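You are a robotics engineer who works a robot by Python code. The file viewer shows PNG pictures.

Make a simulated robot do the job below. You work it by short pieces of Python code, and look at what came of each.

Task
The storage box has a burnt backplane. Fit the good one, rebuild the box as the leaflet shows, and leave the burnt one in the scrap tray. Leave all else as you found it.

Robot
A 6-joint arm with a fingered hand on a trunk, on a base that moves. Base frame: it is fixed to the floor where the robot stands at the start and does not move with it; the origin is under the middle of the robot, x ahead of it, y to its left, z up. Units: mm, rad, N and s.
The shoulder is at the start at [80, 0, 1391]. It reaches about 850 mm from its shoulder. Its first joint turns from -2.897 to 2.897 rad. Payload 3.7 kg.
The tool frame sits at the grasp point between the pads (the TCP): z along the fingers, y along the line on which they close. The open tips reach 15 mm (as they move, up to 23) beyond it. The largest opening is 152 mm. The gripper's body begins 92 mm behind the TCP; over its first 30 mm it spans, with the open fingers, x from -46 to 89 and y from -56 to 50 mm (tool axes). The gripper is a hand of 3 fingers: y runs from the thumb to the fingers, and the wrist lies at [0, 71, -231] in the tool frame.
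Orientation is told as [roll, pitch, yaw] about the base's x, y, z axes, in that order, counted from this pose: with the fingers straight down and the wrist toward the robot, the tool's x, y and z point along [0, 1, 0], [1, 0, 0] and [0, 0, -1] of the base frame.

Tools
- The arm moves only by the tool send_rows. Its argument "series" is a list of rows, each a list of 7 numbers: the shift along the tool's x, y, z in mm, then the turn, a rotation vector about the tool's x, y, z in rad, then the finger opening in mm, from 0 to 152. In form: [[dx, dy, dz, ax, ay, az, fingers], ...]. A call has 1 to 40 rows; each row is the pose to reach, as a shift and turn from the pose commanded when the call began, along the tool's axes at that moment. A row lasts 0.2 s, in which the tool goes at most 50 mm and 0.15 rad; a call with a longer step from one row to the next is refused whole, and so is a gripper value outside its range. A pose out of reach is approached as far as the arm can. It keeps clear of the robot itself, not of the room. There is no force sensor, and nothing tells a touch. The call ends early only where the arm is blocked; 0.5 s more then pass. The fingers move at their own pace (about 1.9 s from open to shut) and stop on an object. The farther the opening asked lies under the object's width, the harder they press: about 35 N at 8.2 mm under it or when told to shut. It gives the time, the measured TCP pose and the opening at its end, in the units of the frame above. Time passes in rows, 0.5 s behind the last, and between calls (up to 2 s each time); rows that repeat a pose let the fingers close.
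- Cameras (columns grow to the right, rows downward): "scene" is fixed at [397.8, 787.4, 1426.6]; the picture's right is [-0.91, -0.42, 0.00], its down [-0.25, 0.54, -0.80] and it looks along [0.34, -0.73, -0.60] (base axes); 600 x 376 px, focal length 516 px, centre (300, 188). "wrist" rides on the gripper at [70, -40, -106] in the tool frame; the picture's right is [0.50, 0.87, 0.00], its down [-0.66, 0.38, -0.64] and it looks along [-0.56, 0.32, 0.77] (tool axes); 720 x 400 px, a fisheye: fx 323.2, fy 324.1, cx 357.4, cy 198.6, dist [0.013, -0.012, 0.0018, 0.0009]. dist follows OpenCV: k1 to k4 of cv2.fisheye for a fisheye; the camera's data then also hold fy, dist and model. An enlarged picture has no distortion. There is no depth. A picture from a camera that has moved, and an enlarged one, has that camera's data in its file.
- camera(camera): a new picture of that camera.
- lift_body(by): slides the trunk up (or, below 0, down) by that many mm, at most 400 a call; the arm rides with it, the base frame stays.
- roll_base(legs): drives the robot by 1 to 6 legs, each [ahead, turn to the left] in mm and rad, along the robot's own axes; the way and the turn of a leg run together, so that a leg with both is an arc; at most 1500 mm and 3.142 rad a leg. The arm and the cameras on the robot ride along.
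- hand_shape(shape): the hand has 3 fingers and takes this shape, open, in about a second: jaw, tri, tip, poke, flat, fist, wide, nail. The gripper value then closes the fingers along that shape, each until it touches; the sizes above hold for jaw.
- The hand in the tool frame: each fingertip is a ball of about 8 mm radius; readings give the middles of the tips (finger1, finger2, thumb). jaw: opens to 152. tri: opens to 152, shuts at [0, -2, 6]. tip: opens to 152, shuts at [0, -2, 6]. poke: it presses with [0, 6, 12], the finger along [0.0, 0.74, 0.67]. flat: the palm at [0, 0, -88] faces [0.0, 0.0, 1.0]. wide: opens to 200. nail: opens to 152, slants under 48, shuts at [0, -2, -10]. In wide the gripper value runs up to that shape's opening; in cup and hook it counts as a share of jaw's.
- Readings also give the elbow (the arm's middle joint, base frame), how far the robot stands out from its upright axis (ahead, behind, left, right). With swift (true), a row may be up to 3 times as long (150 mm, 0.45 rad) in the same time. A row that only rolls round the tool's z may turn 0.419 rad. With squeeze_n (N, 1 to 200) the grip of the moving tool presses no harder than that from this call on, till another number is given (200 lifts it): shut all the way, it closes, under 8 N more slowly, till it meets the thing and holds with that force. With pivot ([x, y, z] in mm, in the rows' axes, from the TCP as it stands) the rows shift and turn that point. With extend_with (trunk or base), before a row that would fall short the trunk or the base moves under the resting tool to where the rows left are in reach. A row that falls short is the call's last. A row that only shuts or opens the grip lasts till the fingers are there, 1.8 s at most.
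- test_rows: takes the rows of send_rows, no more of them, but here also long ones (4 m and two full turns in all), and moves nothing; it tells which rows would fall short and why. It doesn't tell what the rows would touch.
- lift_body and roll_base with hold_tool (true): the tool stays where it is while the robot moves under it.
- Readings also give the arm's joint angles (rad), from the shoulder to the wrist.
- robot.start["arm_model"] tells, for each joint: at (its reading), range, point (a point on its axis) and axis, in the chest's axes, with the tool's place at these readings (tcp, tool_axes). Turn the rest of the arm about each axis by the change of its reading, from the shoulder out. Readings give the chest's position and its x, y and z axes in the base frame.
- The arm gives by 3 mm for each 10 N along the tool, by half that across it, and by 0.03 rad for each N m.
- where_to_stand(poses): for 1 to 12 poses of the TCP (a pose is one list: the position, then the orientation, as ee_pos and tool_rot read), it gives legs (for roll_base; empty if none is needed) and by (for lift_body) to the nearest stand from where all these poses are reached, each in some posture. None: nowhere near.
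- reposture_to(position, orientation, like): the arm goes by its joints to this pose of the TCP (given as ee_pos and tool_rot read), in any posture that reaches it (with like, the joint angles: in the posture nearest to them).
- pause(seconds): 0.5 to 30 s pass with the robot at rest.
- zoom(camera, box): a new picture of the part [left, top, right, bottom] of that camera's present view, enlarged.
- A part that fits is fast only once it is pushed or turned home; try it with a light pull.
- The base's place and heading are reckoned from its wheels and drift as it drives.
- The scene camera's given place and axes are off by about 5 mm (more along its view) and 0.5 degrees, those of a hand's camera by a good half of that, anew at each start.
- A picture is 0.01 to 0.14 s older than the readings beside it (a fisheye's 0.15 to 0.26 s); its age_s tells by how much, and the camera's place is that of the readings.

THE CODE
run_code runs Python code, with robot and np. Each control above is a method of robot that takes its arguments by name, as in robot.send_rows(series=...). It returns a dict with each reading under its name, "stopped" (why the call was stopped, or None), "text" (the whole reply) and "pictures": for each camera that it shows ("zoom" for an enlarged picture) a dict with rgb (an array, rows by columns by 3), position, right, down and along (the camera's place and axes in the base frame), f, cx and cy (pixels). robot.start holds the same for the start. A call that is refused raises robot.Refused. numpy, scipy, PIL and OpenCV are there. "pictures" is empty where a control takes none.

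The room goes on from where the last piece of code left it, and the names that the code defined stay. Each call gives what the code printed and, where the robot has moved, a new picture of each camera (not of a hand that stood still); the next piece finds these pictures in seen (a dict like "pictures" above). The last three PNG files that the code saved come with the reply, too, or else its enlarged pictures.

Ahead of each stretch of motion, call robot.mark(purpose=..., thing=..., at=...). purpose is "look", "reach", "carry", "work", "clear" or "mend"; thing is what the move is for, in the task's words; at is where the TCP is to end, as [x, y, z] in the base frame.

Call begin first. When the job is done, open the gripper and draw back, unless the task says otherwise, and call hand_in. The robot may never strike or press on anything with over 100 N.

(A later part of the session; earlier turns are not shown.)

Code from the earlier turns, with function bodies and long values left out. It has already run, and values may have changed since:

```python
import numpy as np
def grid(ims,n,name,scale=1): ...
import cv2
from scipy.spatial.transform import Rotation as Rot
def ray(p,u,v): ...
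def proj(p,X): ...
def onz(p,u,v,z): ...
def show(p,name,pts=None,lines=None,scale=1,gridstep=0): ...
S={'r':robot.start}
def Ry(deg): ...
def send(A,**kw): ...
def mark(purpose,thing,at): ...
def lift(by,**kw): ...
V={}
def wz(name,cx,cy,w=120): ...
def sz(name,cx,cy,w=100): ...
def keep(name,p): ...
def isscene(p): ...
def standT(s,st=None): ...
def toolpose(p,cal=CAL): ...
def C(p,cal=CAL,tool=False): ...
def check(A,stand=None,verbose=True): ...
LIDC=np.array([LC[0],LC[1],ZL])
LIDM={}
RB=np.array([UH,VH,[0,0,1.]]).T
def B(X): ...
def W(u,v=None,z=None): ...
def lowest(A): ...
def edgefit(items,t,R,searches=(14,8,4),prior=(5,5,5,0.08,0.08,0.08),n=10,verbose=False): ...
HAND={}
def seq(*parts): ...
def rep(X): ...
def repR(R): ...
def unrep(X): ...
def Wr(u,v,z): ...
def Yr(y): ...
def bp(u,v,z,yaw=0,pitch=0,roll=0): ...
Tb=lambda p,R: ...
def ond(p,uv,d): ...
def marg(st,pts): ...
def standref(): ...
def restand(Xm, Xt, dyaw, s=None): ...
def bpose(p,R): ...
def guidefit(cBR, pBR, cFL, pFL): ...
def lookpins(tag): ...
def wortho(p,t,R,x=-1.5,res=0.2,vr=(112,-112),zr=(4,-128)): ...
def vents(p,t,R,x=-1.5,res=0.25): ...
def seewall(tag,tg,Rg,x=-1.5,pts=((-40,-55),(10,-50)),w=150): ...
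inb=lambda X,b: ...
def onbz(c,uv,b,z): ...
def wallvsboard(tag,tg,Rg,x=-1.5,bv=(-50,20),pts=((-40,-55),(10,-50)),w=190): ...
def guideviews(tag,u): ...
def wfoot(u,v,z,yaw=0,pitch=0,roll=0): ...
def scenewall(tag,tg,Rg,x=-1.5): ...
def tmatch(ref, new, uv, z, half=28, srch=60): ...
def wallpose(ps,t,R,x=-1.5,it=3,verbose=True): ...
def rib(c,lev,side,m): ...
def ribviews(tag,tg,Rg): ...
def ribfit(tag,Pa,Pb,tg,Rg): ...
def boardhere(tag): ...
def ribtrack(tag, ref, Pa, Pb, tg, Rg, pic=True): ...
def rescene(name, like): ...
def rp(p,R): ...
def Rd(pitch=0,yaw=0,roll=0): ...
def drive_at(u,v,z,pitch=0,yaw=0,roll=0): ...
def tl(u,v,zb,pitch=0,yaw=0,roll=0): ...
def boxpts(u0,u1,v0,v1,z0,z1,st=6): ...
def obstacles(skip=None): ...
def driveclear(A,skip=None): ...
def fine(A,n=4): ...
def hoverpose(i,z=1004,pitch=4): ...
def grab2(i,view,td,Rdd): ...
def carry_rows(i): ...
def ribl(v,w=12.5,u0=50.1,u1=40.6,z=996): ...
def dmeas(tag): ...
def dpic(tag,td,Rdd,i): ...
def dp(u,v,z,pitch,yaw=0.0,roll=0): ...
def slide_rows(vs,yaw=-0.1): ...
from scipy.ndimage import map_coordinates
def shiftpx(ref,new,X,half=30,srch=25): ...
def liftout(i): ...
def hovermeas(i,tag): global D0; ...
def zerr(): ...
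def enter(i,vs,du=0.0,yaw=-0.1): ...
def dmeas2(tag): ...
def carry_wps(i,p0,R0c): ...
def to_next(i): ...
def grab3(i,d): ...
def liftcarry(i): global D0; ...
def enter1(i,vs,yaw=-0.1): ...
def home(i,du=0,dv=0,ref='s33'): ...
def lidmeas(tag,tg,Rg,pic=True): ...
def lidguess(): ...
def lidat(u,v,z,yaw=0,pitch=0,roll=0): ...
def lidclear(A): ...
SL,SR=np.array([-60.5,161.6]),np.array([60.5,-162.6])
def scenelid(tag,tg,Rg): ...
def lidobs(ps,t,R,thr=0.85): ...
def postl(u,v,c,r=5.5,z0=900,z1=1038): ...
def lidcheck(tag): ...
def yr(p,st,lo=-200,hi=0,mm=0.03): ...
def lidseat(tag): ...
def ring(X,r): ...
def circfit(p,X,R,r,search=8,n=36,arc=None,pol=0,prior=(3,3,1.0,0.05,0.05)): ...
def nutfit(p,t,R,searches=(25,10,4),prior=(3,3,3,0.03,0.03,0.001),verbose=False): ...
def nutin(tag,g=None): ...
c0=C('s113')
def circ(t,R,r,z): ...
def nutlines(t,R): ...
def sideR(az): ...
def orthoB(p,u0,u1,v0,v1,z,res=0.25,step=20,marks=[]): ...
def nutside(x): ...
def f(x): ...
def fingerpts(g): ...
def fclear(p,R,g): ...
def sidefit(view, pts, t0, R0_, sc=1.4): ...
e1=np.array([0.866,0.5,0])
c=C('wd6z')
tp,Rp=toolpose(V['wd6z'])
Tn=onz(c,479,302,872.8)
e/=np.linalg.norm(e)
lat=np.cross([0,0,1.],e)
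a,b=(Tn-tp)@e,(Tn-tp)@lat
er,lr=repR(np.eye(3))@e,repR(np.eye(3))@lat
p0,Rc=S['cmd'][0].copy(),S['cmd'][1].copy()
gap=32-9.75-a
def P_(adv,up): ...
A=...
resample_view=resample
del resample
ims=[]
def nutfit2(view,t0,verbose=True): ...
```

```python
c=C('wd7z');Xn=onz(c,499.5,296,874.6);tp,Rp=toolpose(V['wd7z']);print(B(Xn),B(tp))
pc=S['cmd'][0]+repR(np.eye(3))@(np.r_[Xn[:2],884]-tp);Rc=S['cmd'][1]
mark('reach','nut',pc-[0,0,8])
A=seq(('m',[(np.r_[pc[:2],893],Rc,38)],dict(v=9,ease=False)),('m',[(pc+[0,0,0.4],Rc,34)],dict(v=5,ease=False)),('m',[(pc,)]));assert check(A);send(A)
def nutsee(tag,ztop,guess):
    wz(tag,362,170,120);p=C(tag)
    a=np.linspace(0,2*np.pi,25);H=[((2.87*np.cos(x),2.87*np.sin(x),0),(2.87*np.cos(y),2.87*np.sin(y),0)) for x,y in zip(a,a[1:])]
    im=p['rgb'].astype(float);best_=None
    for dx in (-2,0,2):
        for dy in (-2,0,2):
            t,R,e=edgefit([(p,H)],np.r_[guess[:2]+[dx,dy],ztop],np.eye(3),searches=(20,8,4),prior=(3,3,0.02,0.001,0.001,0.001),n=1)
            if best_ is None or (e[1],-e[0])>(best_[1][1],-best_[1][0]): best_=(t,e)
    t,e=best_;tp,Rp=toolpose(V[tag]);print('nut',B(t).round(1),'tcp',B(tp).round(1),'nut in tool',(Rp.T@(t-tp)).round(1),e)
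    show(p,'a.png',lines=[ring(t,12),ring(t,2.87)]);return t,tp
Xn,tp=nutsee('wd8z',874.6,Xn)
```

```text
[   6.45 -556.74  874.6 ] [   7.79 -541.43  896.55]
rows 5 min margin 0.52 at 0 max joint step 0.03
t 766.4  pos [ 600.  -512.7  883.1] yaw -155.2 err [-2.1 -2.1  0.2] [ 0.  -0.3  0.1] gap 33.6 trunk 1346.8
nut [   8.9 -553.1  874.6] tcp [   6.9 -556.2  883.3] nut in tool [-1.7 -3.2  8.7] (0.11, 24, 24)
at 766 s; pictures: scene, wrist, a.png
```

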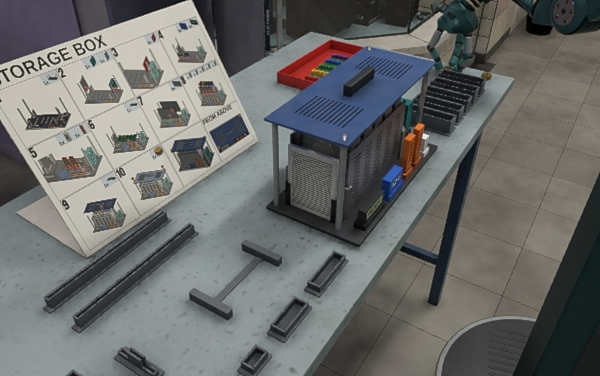

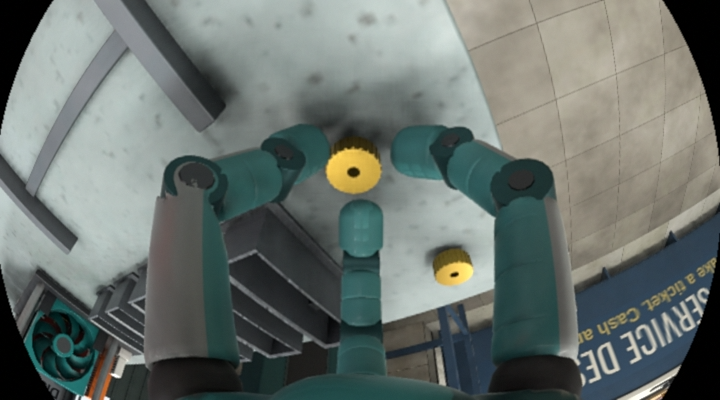

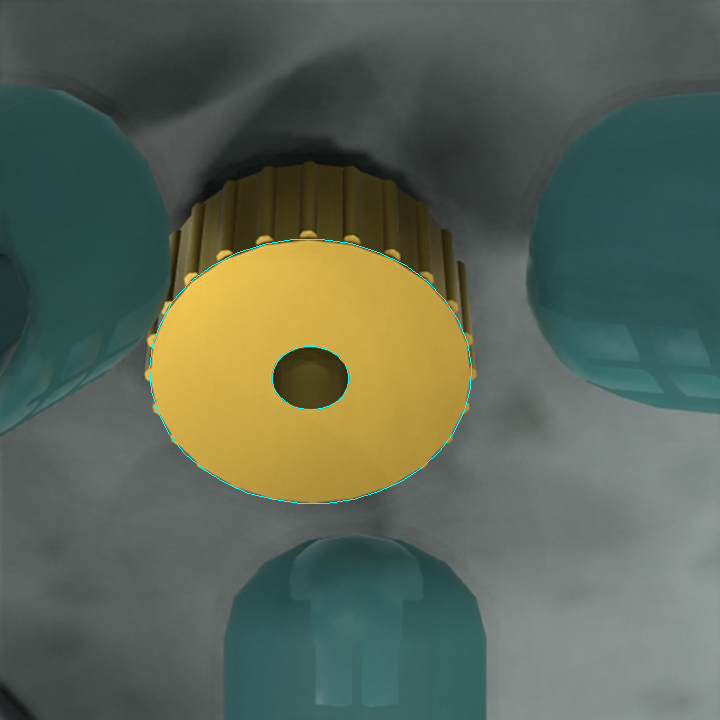

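```python
p0,Rc=S['cmd'][0].copy(),S['cmd'][1].copy();d=repR(np.eye(3))@(np.r_[Xn[:2],875.3]-tp);d[2]-=0.8
send([(p0+d*[0.8,0.8,0.3],Rc,34),(p0+d*[1,1,0.7],Rc,34),(p0+d,Rc,34),(p0+d,Rc,10),(p0+d,Rc,10),(p0+d,Rc,10)],squeeze_n=10)
def nuthand(tag,t0=None):
    wz(tag,362,180,120);p=C(tag,tool=True);t0=np.array([0,0,1.]) if t0 is None else t0
    def poly(r,n,keep=lambda a:True): 
        a=np.linspace(0,2*np.pi,n+1);return [((r*np.cos(x),r*np.sin(x),0),(r*np.cos(y),r*np.sin(y),0)) for x,y in zip(a,a[1:]) if keep(np.degrees((x+y)/2))]
    rim=poly(12.05,96,lambda a:min(abs((a-k+180)%360-180) for k in (90,210,330))<22)
    best_=None
    for dx,dy in ((0,0),(1.5,0),(-1.5,0),(0,1.5),(0,-1.5)):
        t,R,e=edgefit([(p,poly(2.87,24))],t0+[dx,dy,0],np.eye(3),searches=(20,8,4),prior=(3,3,0.02,0.001,0.001,0.001),n=1)
        if best_ is None or (e[1],-e[0])>(best_[1][1],-best_[1][0]): best_=(t,e)
    t,R,e=edgefit([(p,poly(2.87,24)+rim)],best_[0],np.eye(3),searches=(6,4,3),prior=(3,3,3,0.05,0.05,0.001),n=1)
    print('nut in tool',t.round(2),'tilt',np.degrees(Rot.from_matrix(R).as_rotvec()).round(1),e,'tips',S['r']['fingertips'])
    HAND['nut']=(t,R);show(p,'a.png',lines=[circ(t,R,12,0),circ(t,R,2.87,0),circ(t,R,12,10.8)]);return t
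tn=nuthand('wd9z')
```

```text
t 768.2  pos [ 603.5 -508.4  874.3] yaw -155.2 err [-0.8 -0.7  0.2] [ 0.  -0.3  0.1] gap 23.9 trunk 1346.8
nut in tool [-0.48  0.91  0.1 ] tilt [0.3 0.1 0. ] (0.39, 54, 59) tips [[15.9, 8.7, 5.1], [-16.0, 8.6, 5.3], [-0.5, -17.3, 4.8]]
at 768 s; pictures: scene, wrist, a.png
```

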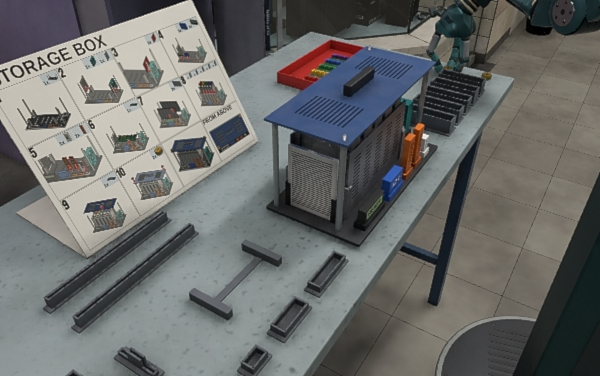

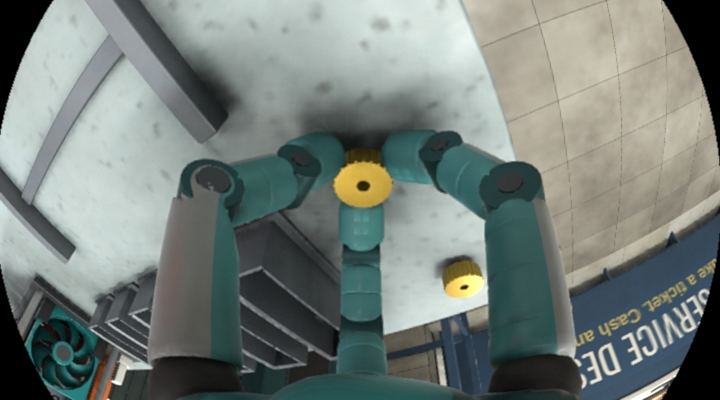

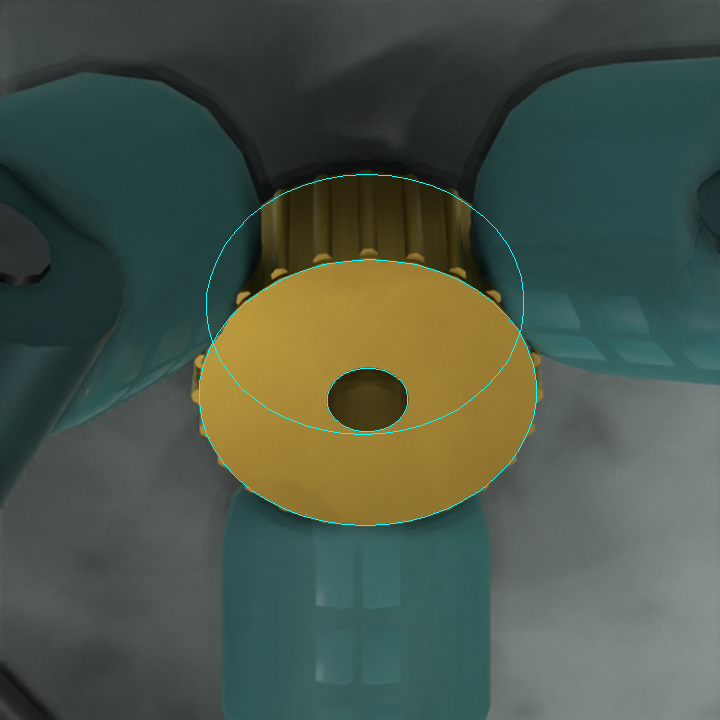

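```python
p0=S['cmd'][0].copy();mark('carry','nut',Wr(*SR,1062))
send([(p0+[0,0,z],Rc,10) for z in (3,7,11,12,12.3)])
t1_=nuthand('wda',tn)
if abs(t1_[2]-tn[2])<1.0:
    lift(128);t2_=nuthand('wdb',t1_)
```

```text
t 769.5  pos [ 603.3 -509.7  887.3] yaw -155.2 err [-1.  -2.   0.9] [-0.1 -0.4  0.1] gap 23.9 trunk 1346.8
nut in tool [-0.5   0.92  0.04] tilt [0.6 0.2 0. ] (0.38, 55, 59) tips [[15.9, 8.7, 5.1], [-16.0, 8.6, 5.3], [-0.5, -17.3, 4.8]]
t 771.5  pos [ 602.7 -510.5 1014.1] yaw -155.2 err [-1.6 -2.8 -0.3] [-0.1 -0.4  0.1] gap 23.9 trunk 1476.0
nut in tool [-0.57  0.96  0.15] tilt [ 0.7  0.  -0. ] (0.31, 54, 58) tips [[15.9, 8.7, 5.1], [-16.0, 8.6, 5.3], [-0.5, -17.3, 4.8]]
at 772 s; pictures: scene, wrist, a.png
```

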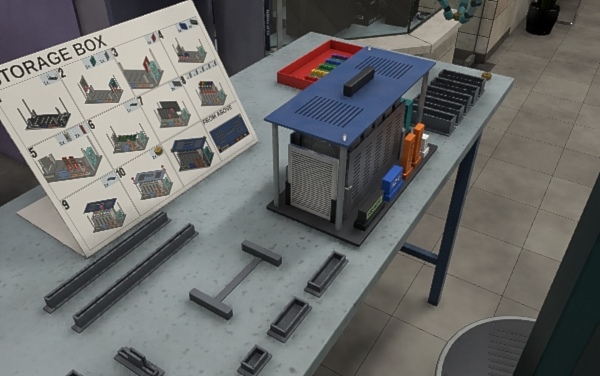

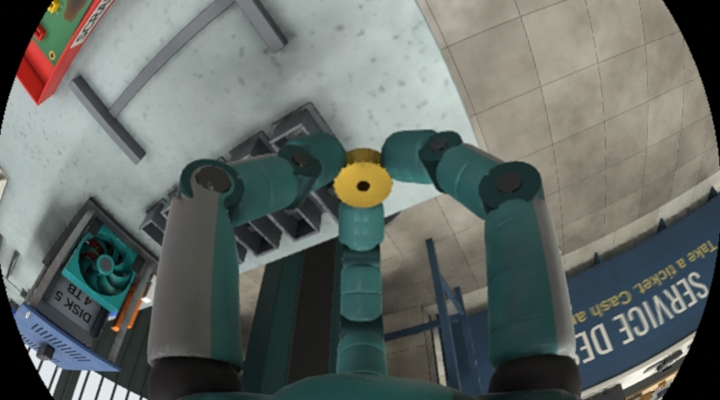

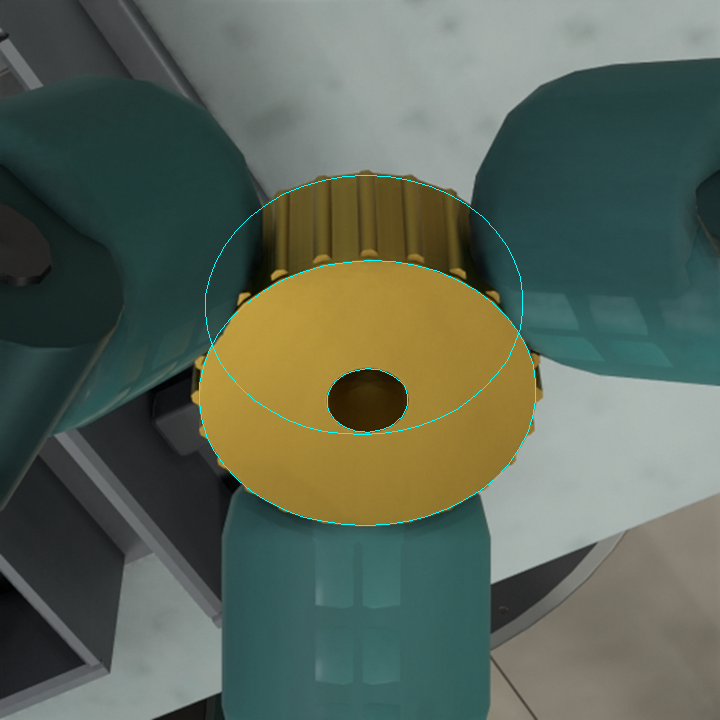

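```python
YP=-132;Ph=rep(W(*SR,1070)-Ry(YP)@(HAND['nut'][0]*[1,1,0]))
A=seq(('m',[(Wr(28,-420,1060),Yr(-148)),(Wr(52,-240,1088),Yr(-136)),(Ph+[0,0,12],Yr(YP))],dict(v=36,blend=0.6)),('m',[(Ph+[0,0,0.4],)],dict(v=6,ease=False)),('m',[(Ph,)]))
assert check(A);print(lowest(A));send(A)
tn=nuthand('wo2',tn)
def studview(tag,s,Xn,w=30):
    sz(tag,*proj(c0,W(*s,1053)),w);c=C(tag)
    L=[ring(Xn,12),ring(Xn-[0,0,10.8],12),ring(Xn-[0,0,14.8],6.5),ring(W(*s,1050),1.5),ring(W(*s,1042.3),2.5)]
    grid([show(c,None,lines=L),c['rgb']],2,'b.png',1.3)
tp,Rp=toolpose(V['wo2']);Xn=tp+Rp@tn;print('nut top',B(Xn))
studview('so2',SR,Xn)
keep('wo2f',robot.camera(camera='wrist')['pictures']['wrist']);wz('wo2s',*proj(C('wo2f'),W(10,-100,1042.3)),220);show(C('wo2s'),'c.png',pts=[LIDC+RB@m for m in LIDM.values()])
```

```text
rows 17 min margin 0.36 at 7 max joint step 0.10
[1003, 1012, 1023, 1034, 1043, 1049, 1054, 1059, 1064, 1069, 1071, 1068, 1067, 1066, 1060, 1054, 1054]
t 775.1  pos [ 691.3 -130.  1070.3] yaw -131.4 err [-1.2 -4.1  0.3] [-0.   0.  -0.2] gap 23.9 trunk 1476.0
nut in tool [-0.46  0.86  0.1 ] tilt [0.6 0.1 0. ] (0.34, 53, 59) tips [[15.9, 8.7, 5.1], [-16.0, 8.6, 5.3], [-0.5, -17.3, 4.8]]
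nut top [  59.64 -166.78 1070.04]
at 775 s; pictures: scene, wrist, a.png, b.png, c.png
```

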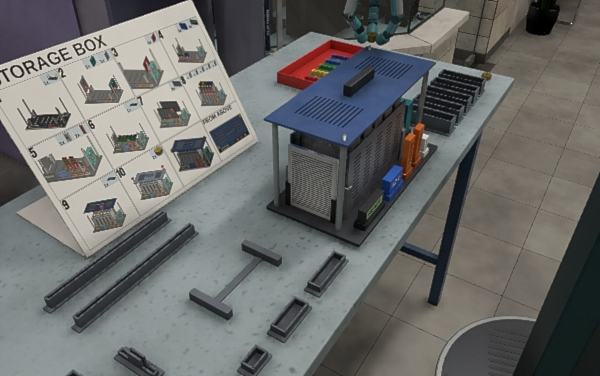

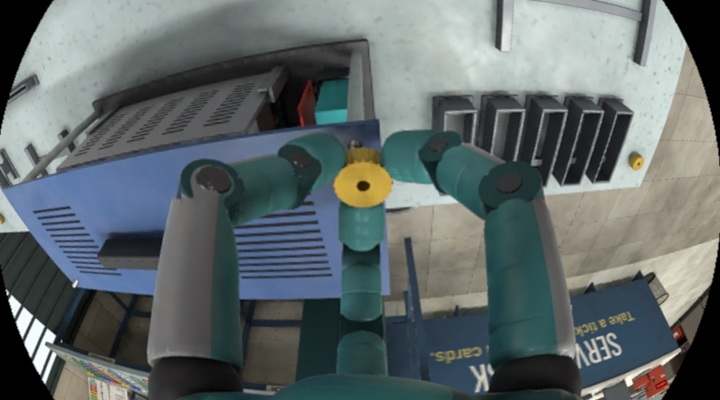

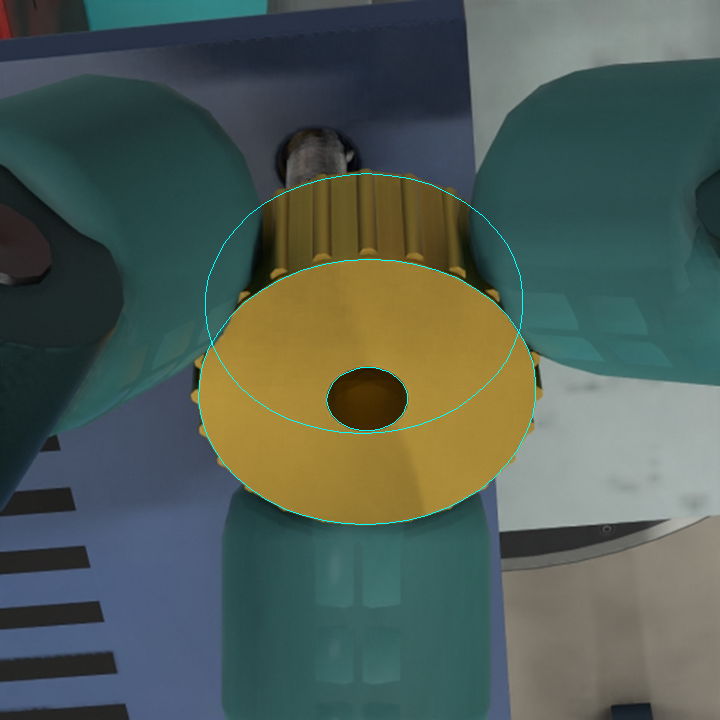

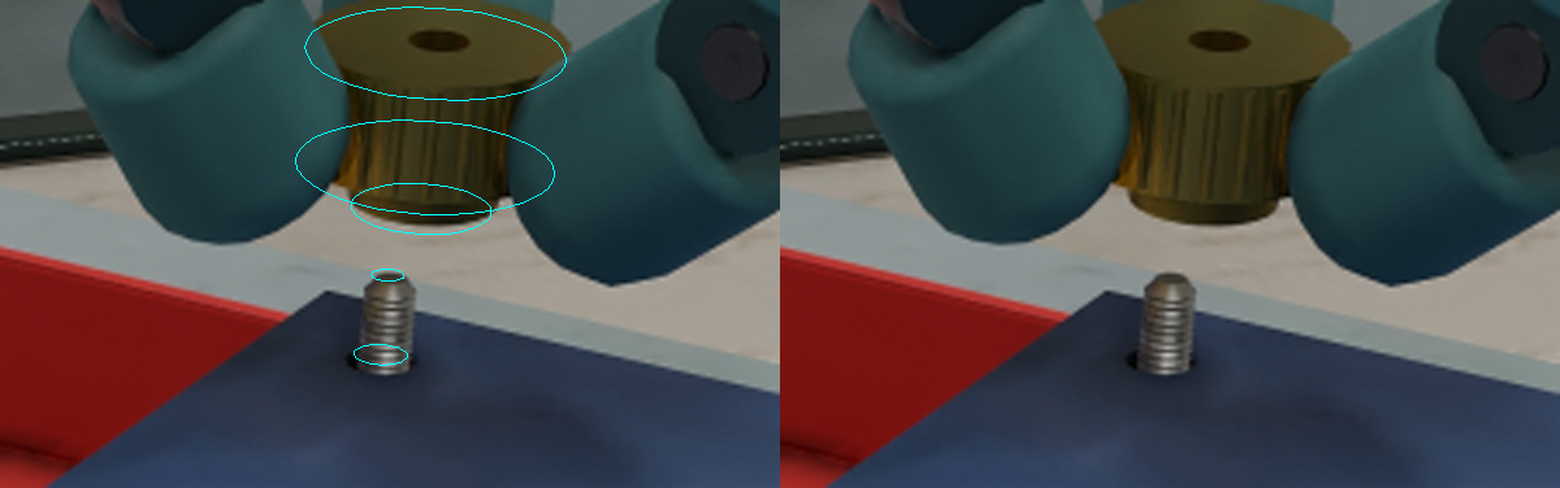

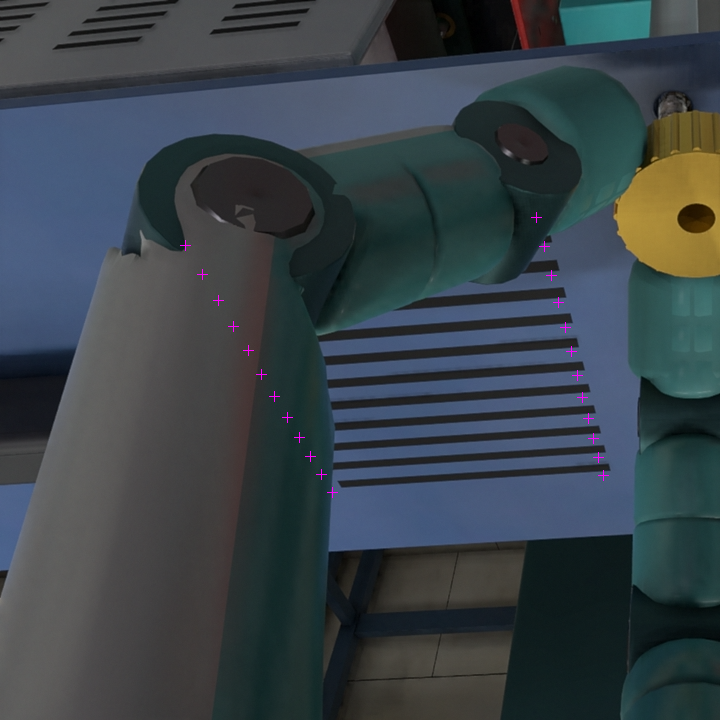

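```python
def studoff(wv,wpx,sv,stud_px,nut_px,s,sc=1.3):
    c=C(wv);tp,Rp=toolpose(V[wv]);th,Rh=HAND['nut'];Xb=tp+Rp@(th+Rh@[0,0,14.8])
    o,d=ray(c,*wpx);n1=np.cross(d,[0,0,1.]);n1/=np.linalg.norm(n1);b1=n1@(o-Xb)
    cs=C(sv);o,d1=ray(cs,*(np.array(stud_px)/sc));_,d2=ray(cs,*(np.array(nut_px)/sc));L=np.linalg.norm((W(*s,1050)-o)[:2])
    P1,P2=o+d1*L/np.linalg.norm(d1[:2]),o+d2*L/np.linalg.norm(d2[:2]);n2=np.cross(d1,[0,0,1.]);n2/=np.linalg.norm(n2);b2=n2@(P1-P2)
    dxy=np.linalg.solve(np.array([n1[:2],n2[:2]]),[b1,b2]);print('stud - nut (u,v)',(RB.T@np.r_[dxy,0])[:2].round(2),'normals',(RB.T@n1).round(2),(RB.T@n2).round(2),'b',round(b1,2),round(b2,2));return np.r_[dxy,0]
d=studoff('wo2',(317,172),'so2',(388.5,280),(422.5,205),SR)
```

```text
stud - nut (u,v) [1.14 3.55] normals [0.12 0.99 0.  ] [-0.91 -0.41  0.  ] b 3.66 -2.5
at 775 s; pictures: none, as the robot has not moved
```

```python
p0,Rc=S['cmd'][0].copy(),S['cmd'][1].copy();dd=repR(np.eye(3))@d
send([(p0+dd*0.6+[0,0,-1.5],Rc,10),(p0+dd+[0,0,-3.4],Rc,10),(p0+dd+[0,0,-3.7],Rc,10)])
tn=nuthand('wo3',tn);tp,Rp=toolpose(V['wo3']);Xn=tp+Rp@tn;print('nut top',B(Xn));studview('so3',SR,Xn)
wz('wo3s',360,145,50);c=C('wo3s');show(c,'a.png',lines=[ring(np.r_[Xn[:2],1042.3],3.3),[np.r_[Xn[:2],1000],Xn]])
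```

```text
t 776.0  pos [ 692.1 -125.3 1067.9] yaw -131.4 err [-1.9 -2.8  1.6] [-0.   0.  -0.2] gap 23.9 trunk 1476.0
nut in tool [-0.47  0.87  0.11] tilt [ 0.5  0.1 -0. ] (0.34, 54, 58) tips [[15.9, 8.7, 5.1], [-16.0, 8.6, 5.3], [-0.5, -17.3, 4.8]]
nut top [  59.82 -162.29 1067.58]
at 776 s; pictures: scene, wrist, b.png, a.png
```

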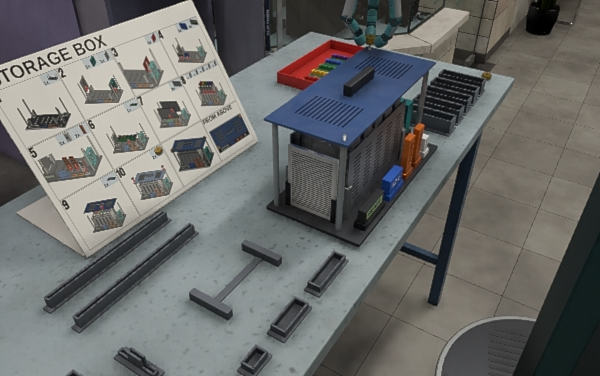

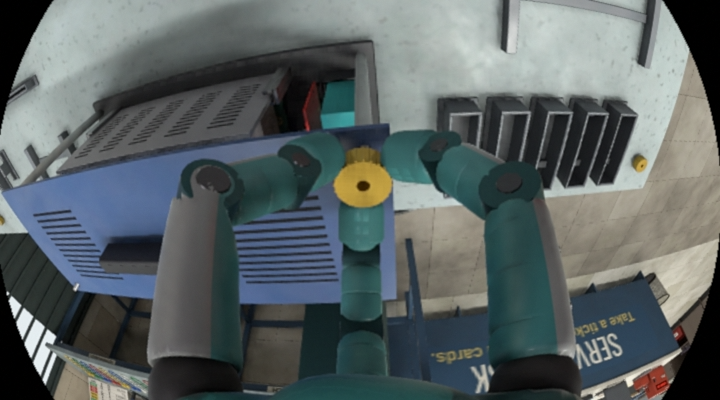

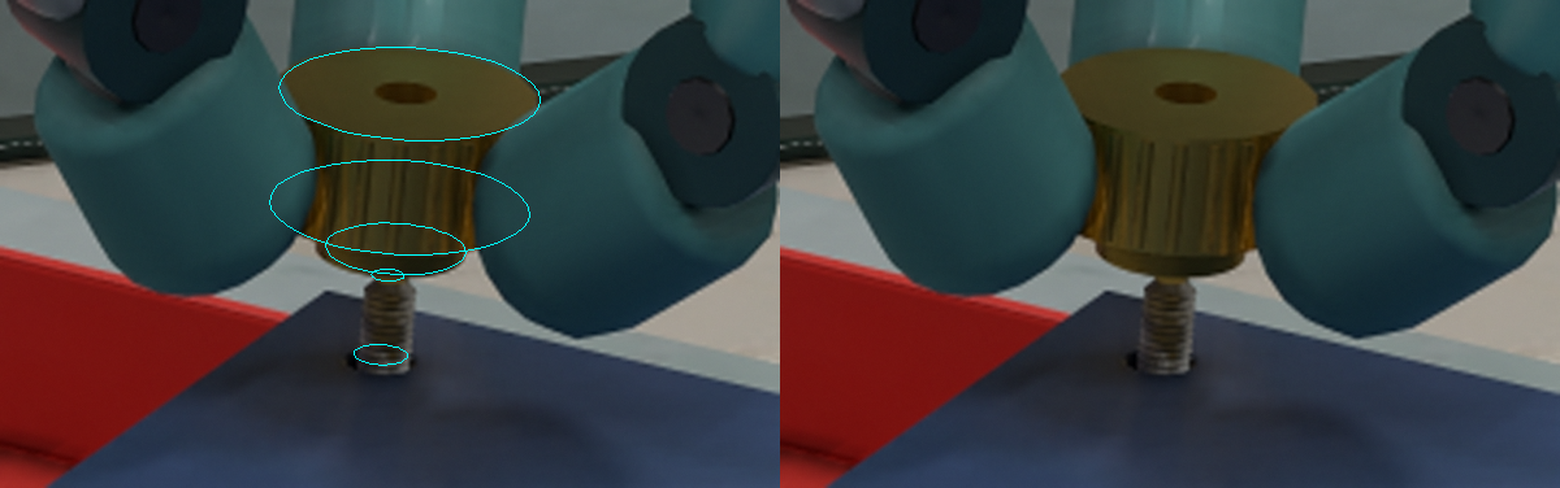

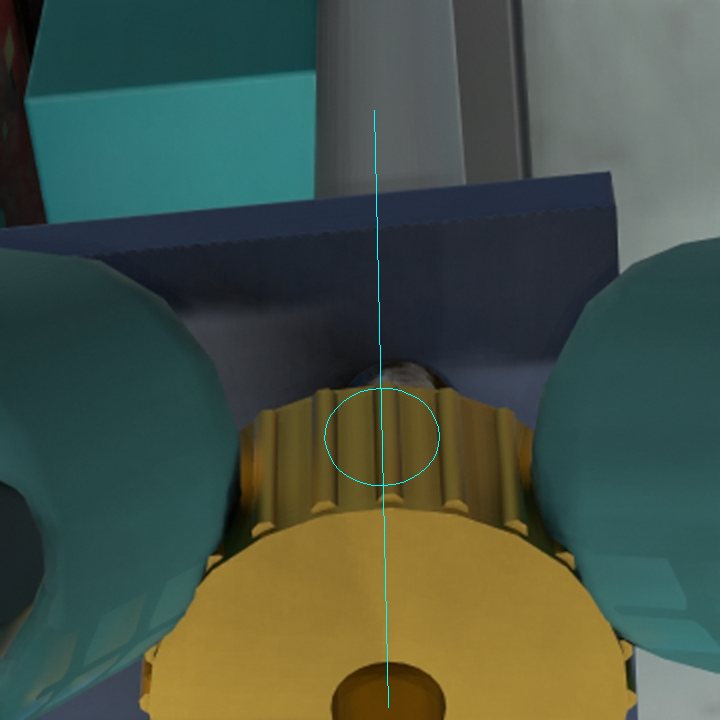

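```python
p0,Rc=S['cmd'][0].copy(),S['cmd'][1].copy();dd=repR(RB)@[0.4,-1.0,0]
send([(p0+dd+[0,0,-z],Rc,10) for z in (1,2.5,4,4.3)])
tn=nuthand('wo4',tn);tp,Rp=toolpose(V['wo4']);Xn=tp+Rp@tn;print('nut top',B(Xn));studview('so4',SR,Xn)
wz('wo4s',360,145,50);c=C('wo4s');show(c,'a.png',lines=[ring(np.r_[Xn[:2],1042.3],3.3),[np.r_[Xn[:2],1000],Xn]])
```

```text
t 777.2  pos [ 690.7 -126.5 1063.3] yaw -131.4 err [-3.6 -3.   1.3] [-0.   0.  -0.2] gap 23.9 trunk 1476.0
nut in tool [-0.47  0.87  0.11] tilt [ 0.5  0.1 -0. ] (0.35, 54, 58) tips [[15.9, 8.7, 5.1], [-16.0, 8.6, 5.3], [-0.5, -17.3, 4.8]]
nut top [  59.   -163.24 1063.01]
at 777 s; pictures: scene, wrist, b.png, a.png
```

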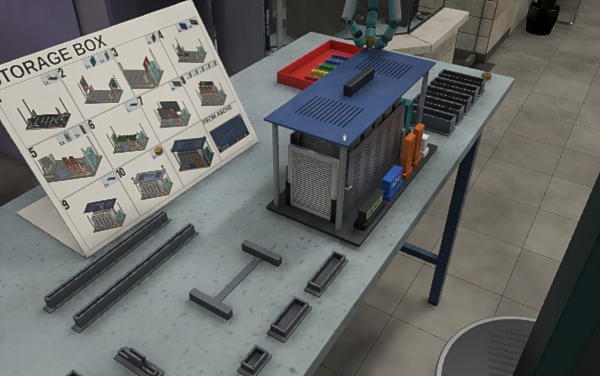

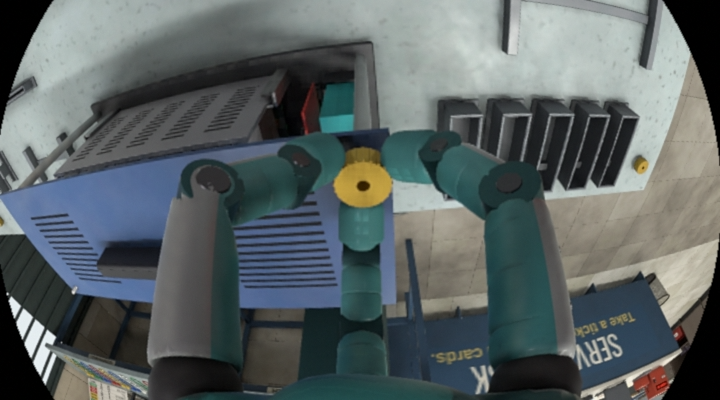

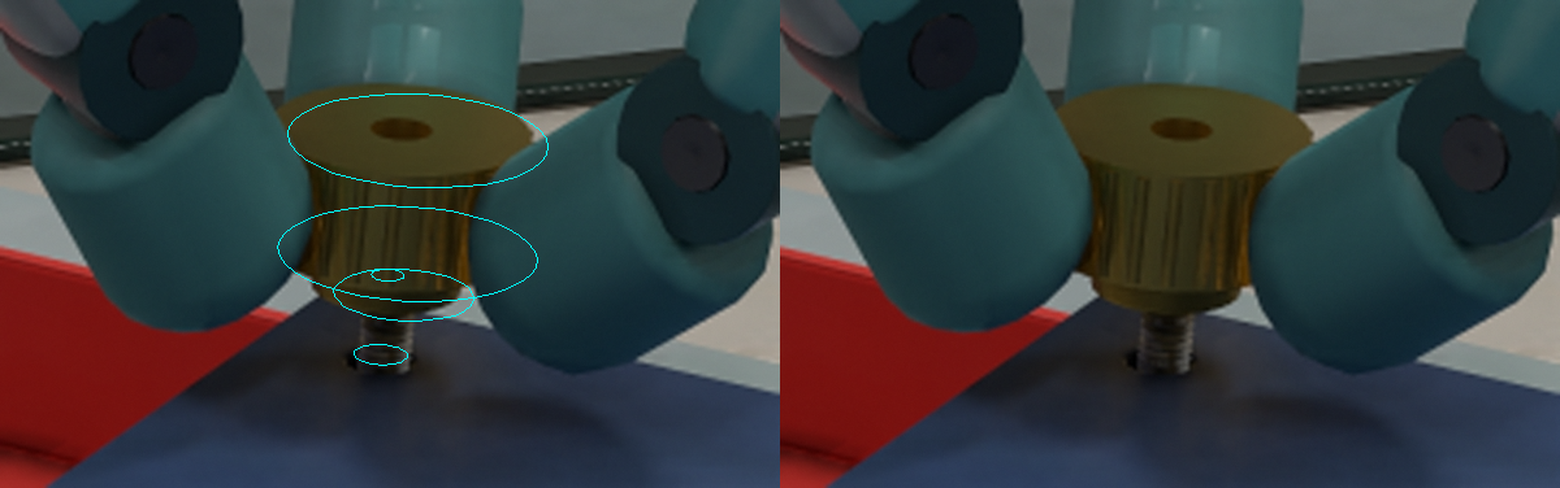

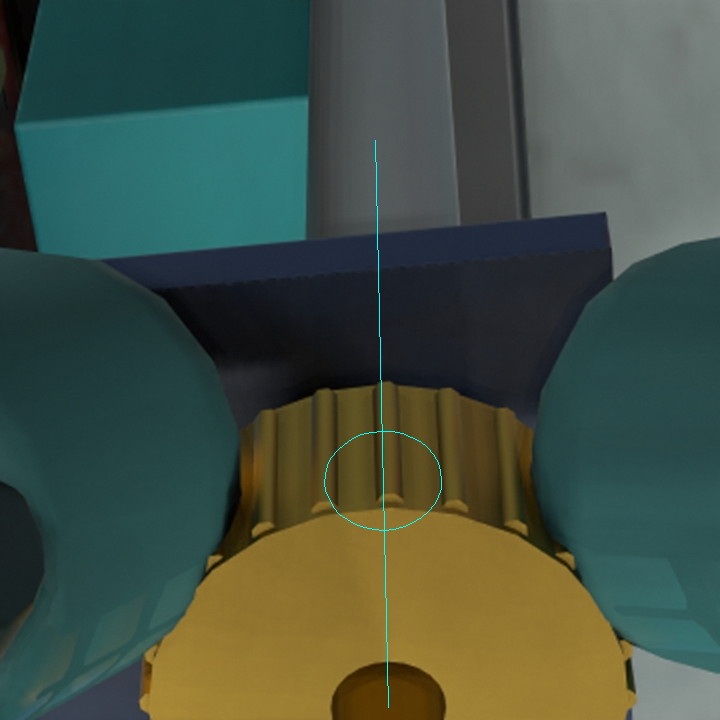

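```python
p0,Rc=S['cmd'][0].copy(),S['cmd'][1].copy()
send([(p0+[0,0,-z],Rc,10) for z in (1.7,3.4,5,5.3)])
tn=nuthand('wo5',tn);tp,Rp=toolpose(V['wo5']);Xn=tp+Rp@tn;print('nut top',B(Xn));studview('so5',SR,Xn)
print([(k,V[k]['t'],round(V[k]['f'])) for k in V if isscene(V[k]) and V[k]['t']<228])
```

```text
t 778.3  pos [ 692.1 -125.8 1059.5] yaw -131.5 err [-2.2 -2.3  2.8] [ 0.  -0.  -0.2] gap 24.2 trunk 1475.6
nut in tool [-0.67  1.06 -0.33] tilt [-0. -0. -0.] (0.33, 54, 58) tips [[15.9, 8.7, 5.1], [-16.0, 8.6, 5.3], [-0.5, -17.3, 4.8]]
nut top [  59.57 -162.2  1059.71]
[('s_hold', 4.6, 2815), ('s_lid', 4.6, 2066), ('s1', 0, 1937), ('s2', 0, 2384), ('s3', 0, 2384), ('s3nut', 20.1, 3099), ('s4nut', 23.1, 3099), ('s5nut', 25.4, 3099), ('s6nut', 26.5, 3099), ('s7nut', 29.6, 3099), ('tmp', 215.9, 3869), ('s8nut', 32.6, 3099), ('s10', 100.2, 3099), ('s11h', 128.6, 2815), ('s11stud', 128.6, 5165), ('s12', 130.7, 5165), ('s13', 133.3, 5165), ('s14', 136.5, 3869), ('s14l', 136.5, 2815), ('s15', 138.7, 3869), ('s16', 141.1, 3869)]
at 778 s; pictures: scene, wrist, a.png, b.png
```

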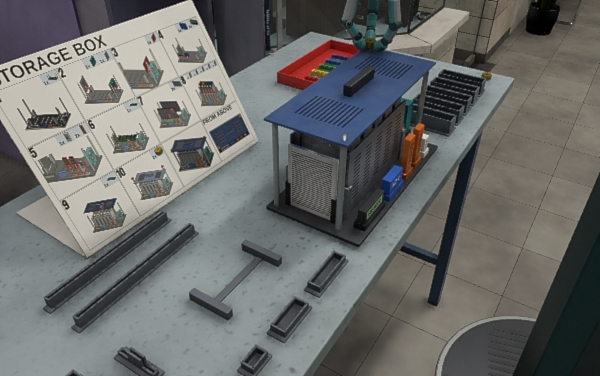

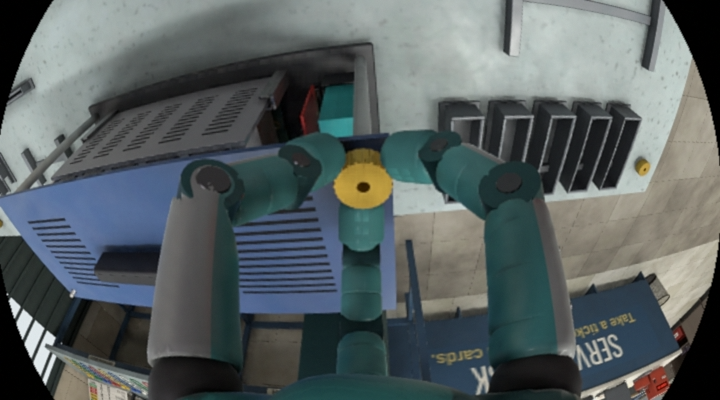

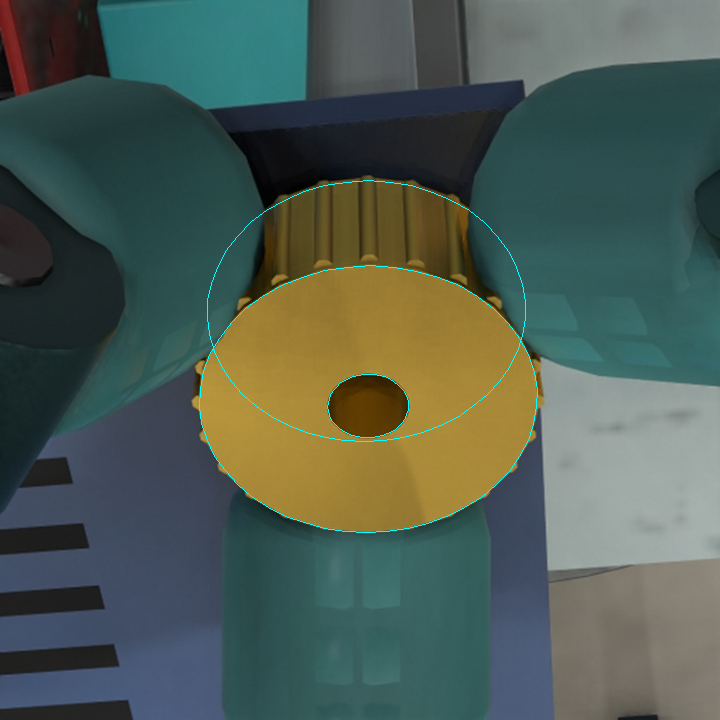

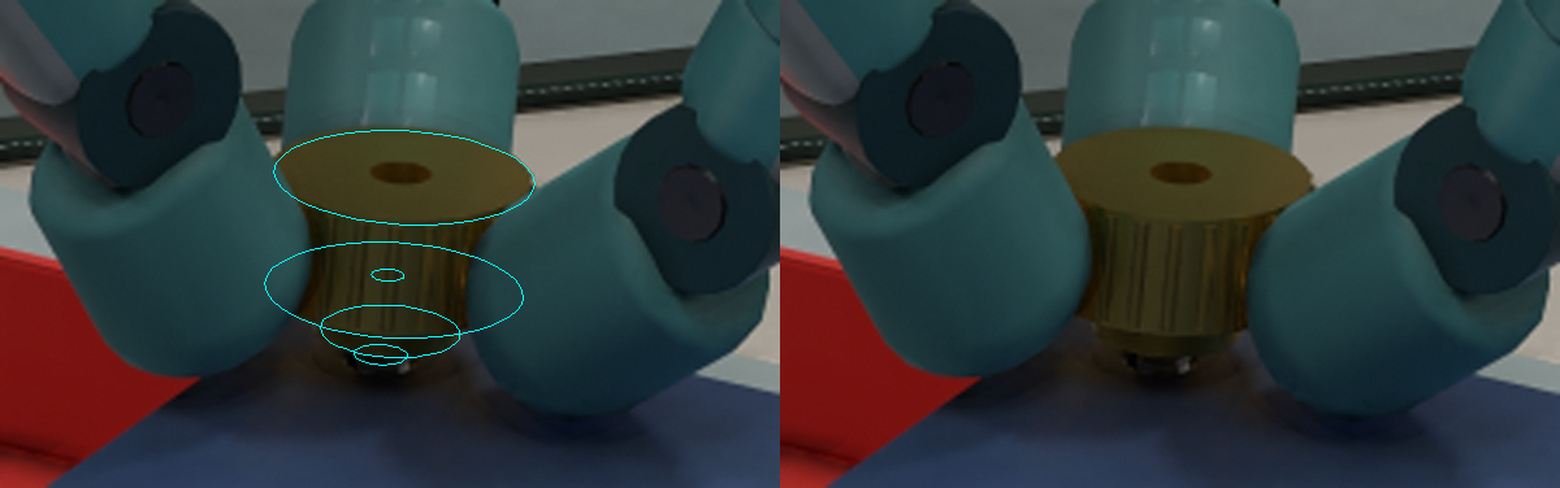

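```python
def holepx(p,X):
    # centre of the nut's top hole in a scene picture
    a=np.linspace(0,2*np.pi,25);H=[((2.87*np.cos(x),2.87*np.sin(x),0),(2.87*np.cos(y),2.87*np.sin(y),0)) for x,y in zip(a,a[1:])]
    g=cv2.GaussianBlur(p['rgb'].astype(np.float32).sum(2),(0,0),0.8);sc=p['f']/np.linalg.norm(X-p['position']);u,v=proj(p,X)
    ra=2.87*sc;rb=ra*abs((X-p['position'])[2])/np.linalg.norm(X-p['position']);best_=None;t=np.linspace(0,2*np.pi,60,endpoint=False)
    for du in np.arange(-1.5*sc,1.5*sc,0.25):
        for dv in np.arange(-3.5*sc,3.5*sc,0.25):
            f=lambda k:map_coordinates(g,[v+dv+(rb+k)*np.sin(t)-.5,u+du+(ra+k)*np.cos(t)-.5],order=1)
            s_=np.median(np.abs(f(0.22*sc)-f(-0.22*sc)))
            if best_ is None or s_>best_[0]: best_=(s_,du,dv)
    return np.array([u+best_[1],v+best_[2]])
def nutz(view,s):
    p=C(view);X=W(*s,1058.5);uv=holepx(p,X);J=proj(p,X+[0,0,1])-proj(p,X);return 1058.5+(uv-proj(p,X))[1]/J[1]
print('tight R',nutz('s14',SR),'start',nutz('so5',SR))
TURN={'R':0,'L':0}
mark('work','nut',Wr(*SR,1058))
G=S['cmd'][0]+[-0.6,-0.6,0.3]
send(seq(('m',[(G,Yr(-162),10)],dict(w=0.25))));TURN['R']+=30
def stroke_rows(G,y0,y1,dz=-0.2,g=36): return [('g',g),('m',[(G,Yr(y0),g)],dict(w=0.4)),('g',10),('m',[(G+[0,0,dz],Yr(y1),10)],dict(w=0.35))]
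A=seq(*stroke_rows(G,-60,-162)[:2]);assert check(A);send(A)
tn=nuthand('wo6',tn)
```

```text
tight R 1056.5693271578891 start 1059.792090754673
t 779.4  pos [ 692.  -126.1 1059.3] yaw -161.1 err [-1.7 -2.   2.3] [0.3 0.  0.2] gap 24.1 trunk 1475.6
rows 8 min margin 0.08 at 0 max joint step 0.32
t 782.2  pos [ 691.  -124.9 1057.4] yaw -59.0 err [-2.7 -0.8  0.4] [0.1 0.1 0.3] gap 35.5 trunk 1474.5
nut in tool [-0.66 -0.51 -2.04] tilt [ 0.1  0.1 -0. ] (0.47, 49, 59) tips [[22.7, 12.8, 4.5], [-22.4, 12.3, 6.0], [0.4, -25.6, 6.6]]
at 782 s; pictures: scene, wrist, a.png
```

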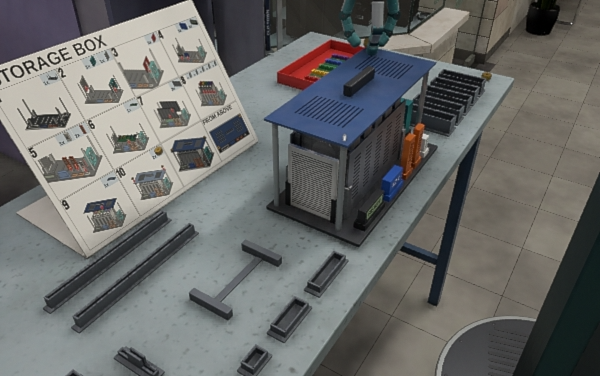

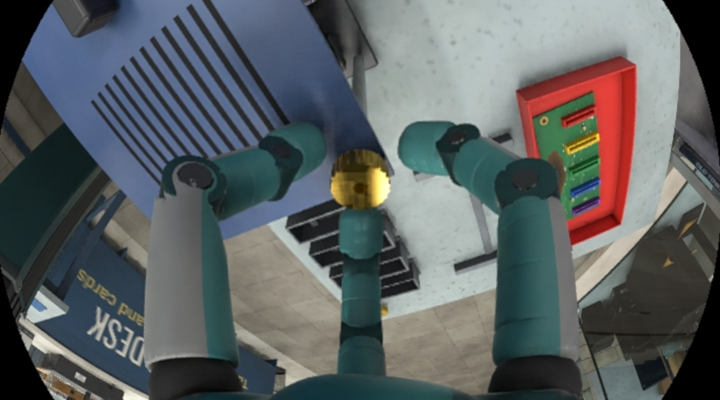

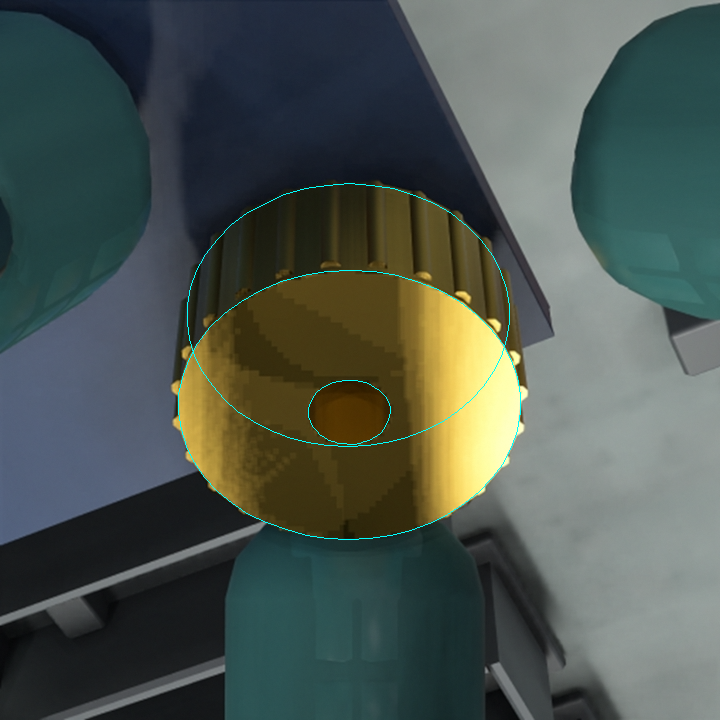

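```python
G=G+[0,0,0.5]+repR(np.eye(3))@(toolpose(V['wo6'])[1]@(tn*[0.5,0.5,0]))
def strokes(n,key,G,y0,y1,first_open=True,sq=12):
    for k in range(n):
        parts=stroke_rows(G,y0,y1,dz=0)
        if k==0 and not first_open: parts=parts[2:]
        r=send(seq(*parts),squeeze_n=sq);TURN[key]+=y0-y1
        if r['stopped']: break
strokes(3,'R',G,-60,-162,first_open=False)
sz('sp1',*proj(c0,W(*SR,1053)),30);print(TURN,nutz('sp1',SR));show(V['sp1'],'b.png',scale=1.5)
tn=nuthand('wp1n',np.array([0,0,0.]))
```

```text
t 785.0  pos [ 690.7 -126.2 1057.3] yaw -161.2 err [-2.6 -2.1 -0.2] [ 0.1 -0.   0.1] gap 22.8 trunk 1474.5
t 791.3  pos [ 691.1 -125.9 1058.4] yaw -161.3 err [-2.2 -1.8  0.9] [ 0.1  0.1 -0. ] gap 24.4 trunk 1474.4
t 796.9  pos [ 691.1 -126.3 1060.7] yaw -161.2 err [-2.2 -2.2  3.2] [ 0.2 -0.2  0.1] gap 18.2 trunk 1474.5
{'R': 336, 'L': 0} 1058.9556487345446
nut in tool [-0.77  0.49  0.51] tilt [-0.2  0.2  0. ] (0.29, 55, 58) tips [[15.5, 9.0, 5.9], [-15.9, 8.5, 5.7], [-0.8, -16.8, 6.7]]
at 797 s; pictures: scene, wrist, b.png, a.png
```

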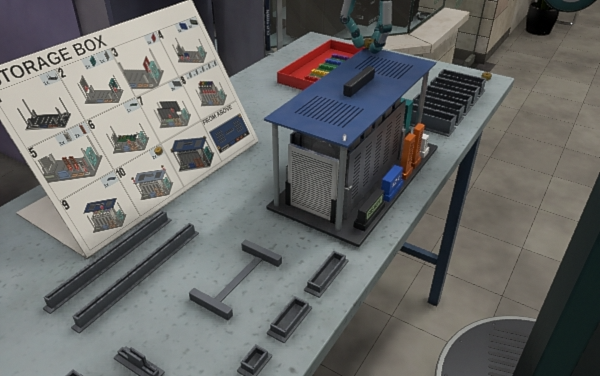

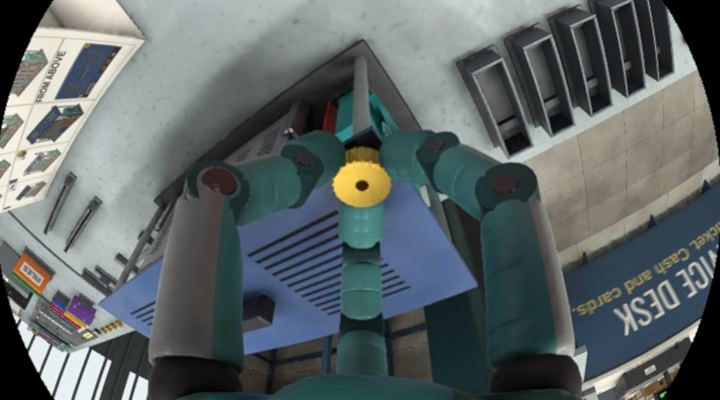

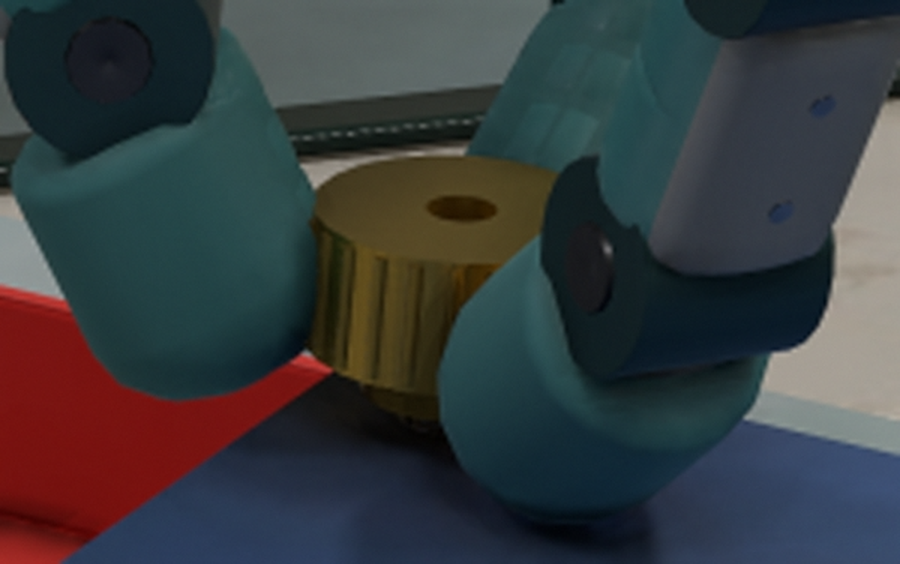

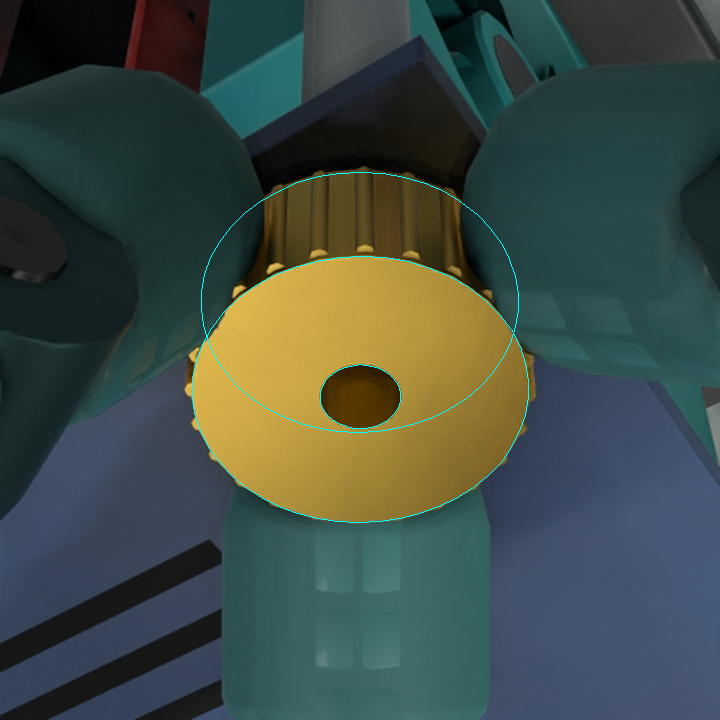

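```python
G=G+[0,0,-0.5]
strokes(5,'R',G,-60,-162)
sz('sp2',*proj(c0,W(*SR,1053)),30);print(TURN,nutz('sp2',SR));show(V['sp2'],'b.png',scale=1.5)
tn=nuthand('wp2n',np.array([0,0,1.]))
```

```text
t 802.3  pos [ 690.7 -126.  1057.9] yaw -161.1 err [-2.6 -1.9  0.9] [ 0.1 -0.   0.2] gap 23.1 trunk 1474.4
t 808.1  pos [ 690.8 -125.7 1057.8] yaw -161.2 err [-2.5 -1.6  0.8] [ 0.1 -0.   0.1] gap 24.2 trunk 1474.4
t 813.7  pos [ 691.1 -125.7 1057.8] yaw -161.4 err [-2.2 -1.6  0.8] [ 0.  -0.3 -0.1] gap 21.4 trunk 1475.6
t 819.4  pos [ 691.3 -125.9 1058.3] yaw -161.2 err [-2.  -1.8  1.3] [-0.  -0.1  0. ] gap 23.9 trunk 1474.2
t 825.2  pos [ 691.5 -125.5 1059.6] yaw -161.1 err [-1.8 -1.4  2.6] [-0.  -0.1  0.2] gap 17.2 trunk 1474.2
{'R': 846, 'L': 0} 1057.871372041786
nut in tool [-0.09  0.72  1.3 ] tilt [-0.1  0.   0. ] (0.37, 56, 59) tips [[16.1, 9.2, 5.9], [-16.4, 9.9, 6.1], [0.3, -16.7, 6.6]]
at 825 s; pictures: scene, wrist, b.png, a.png
```

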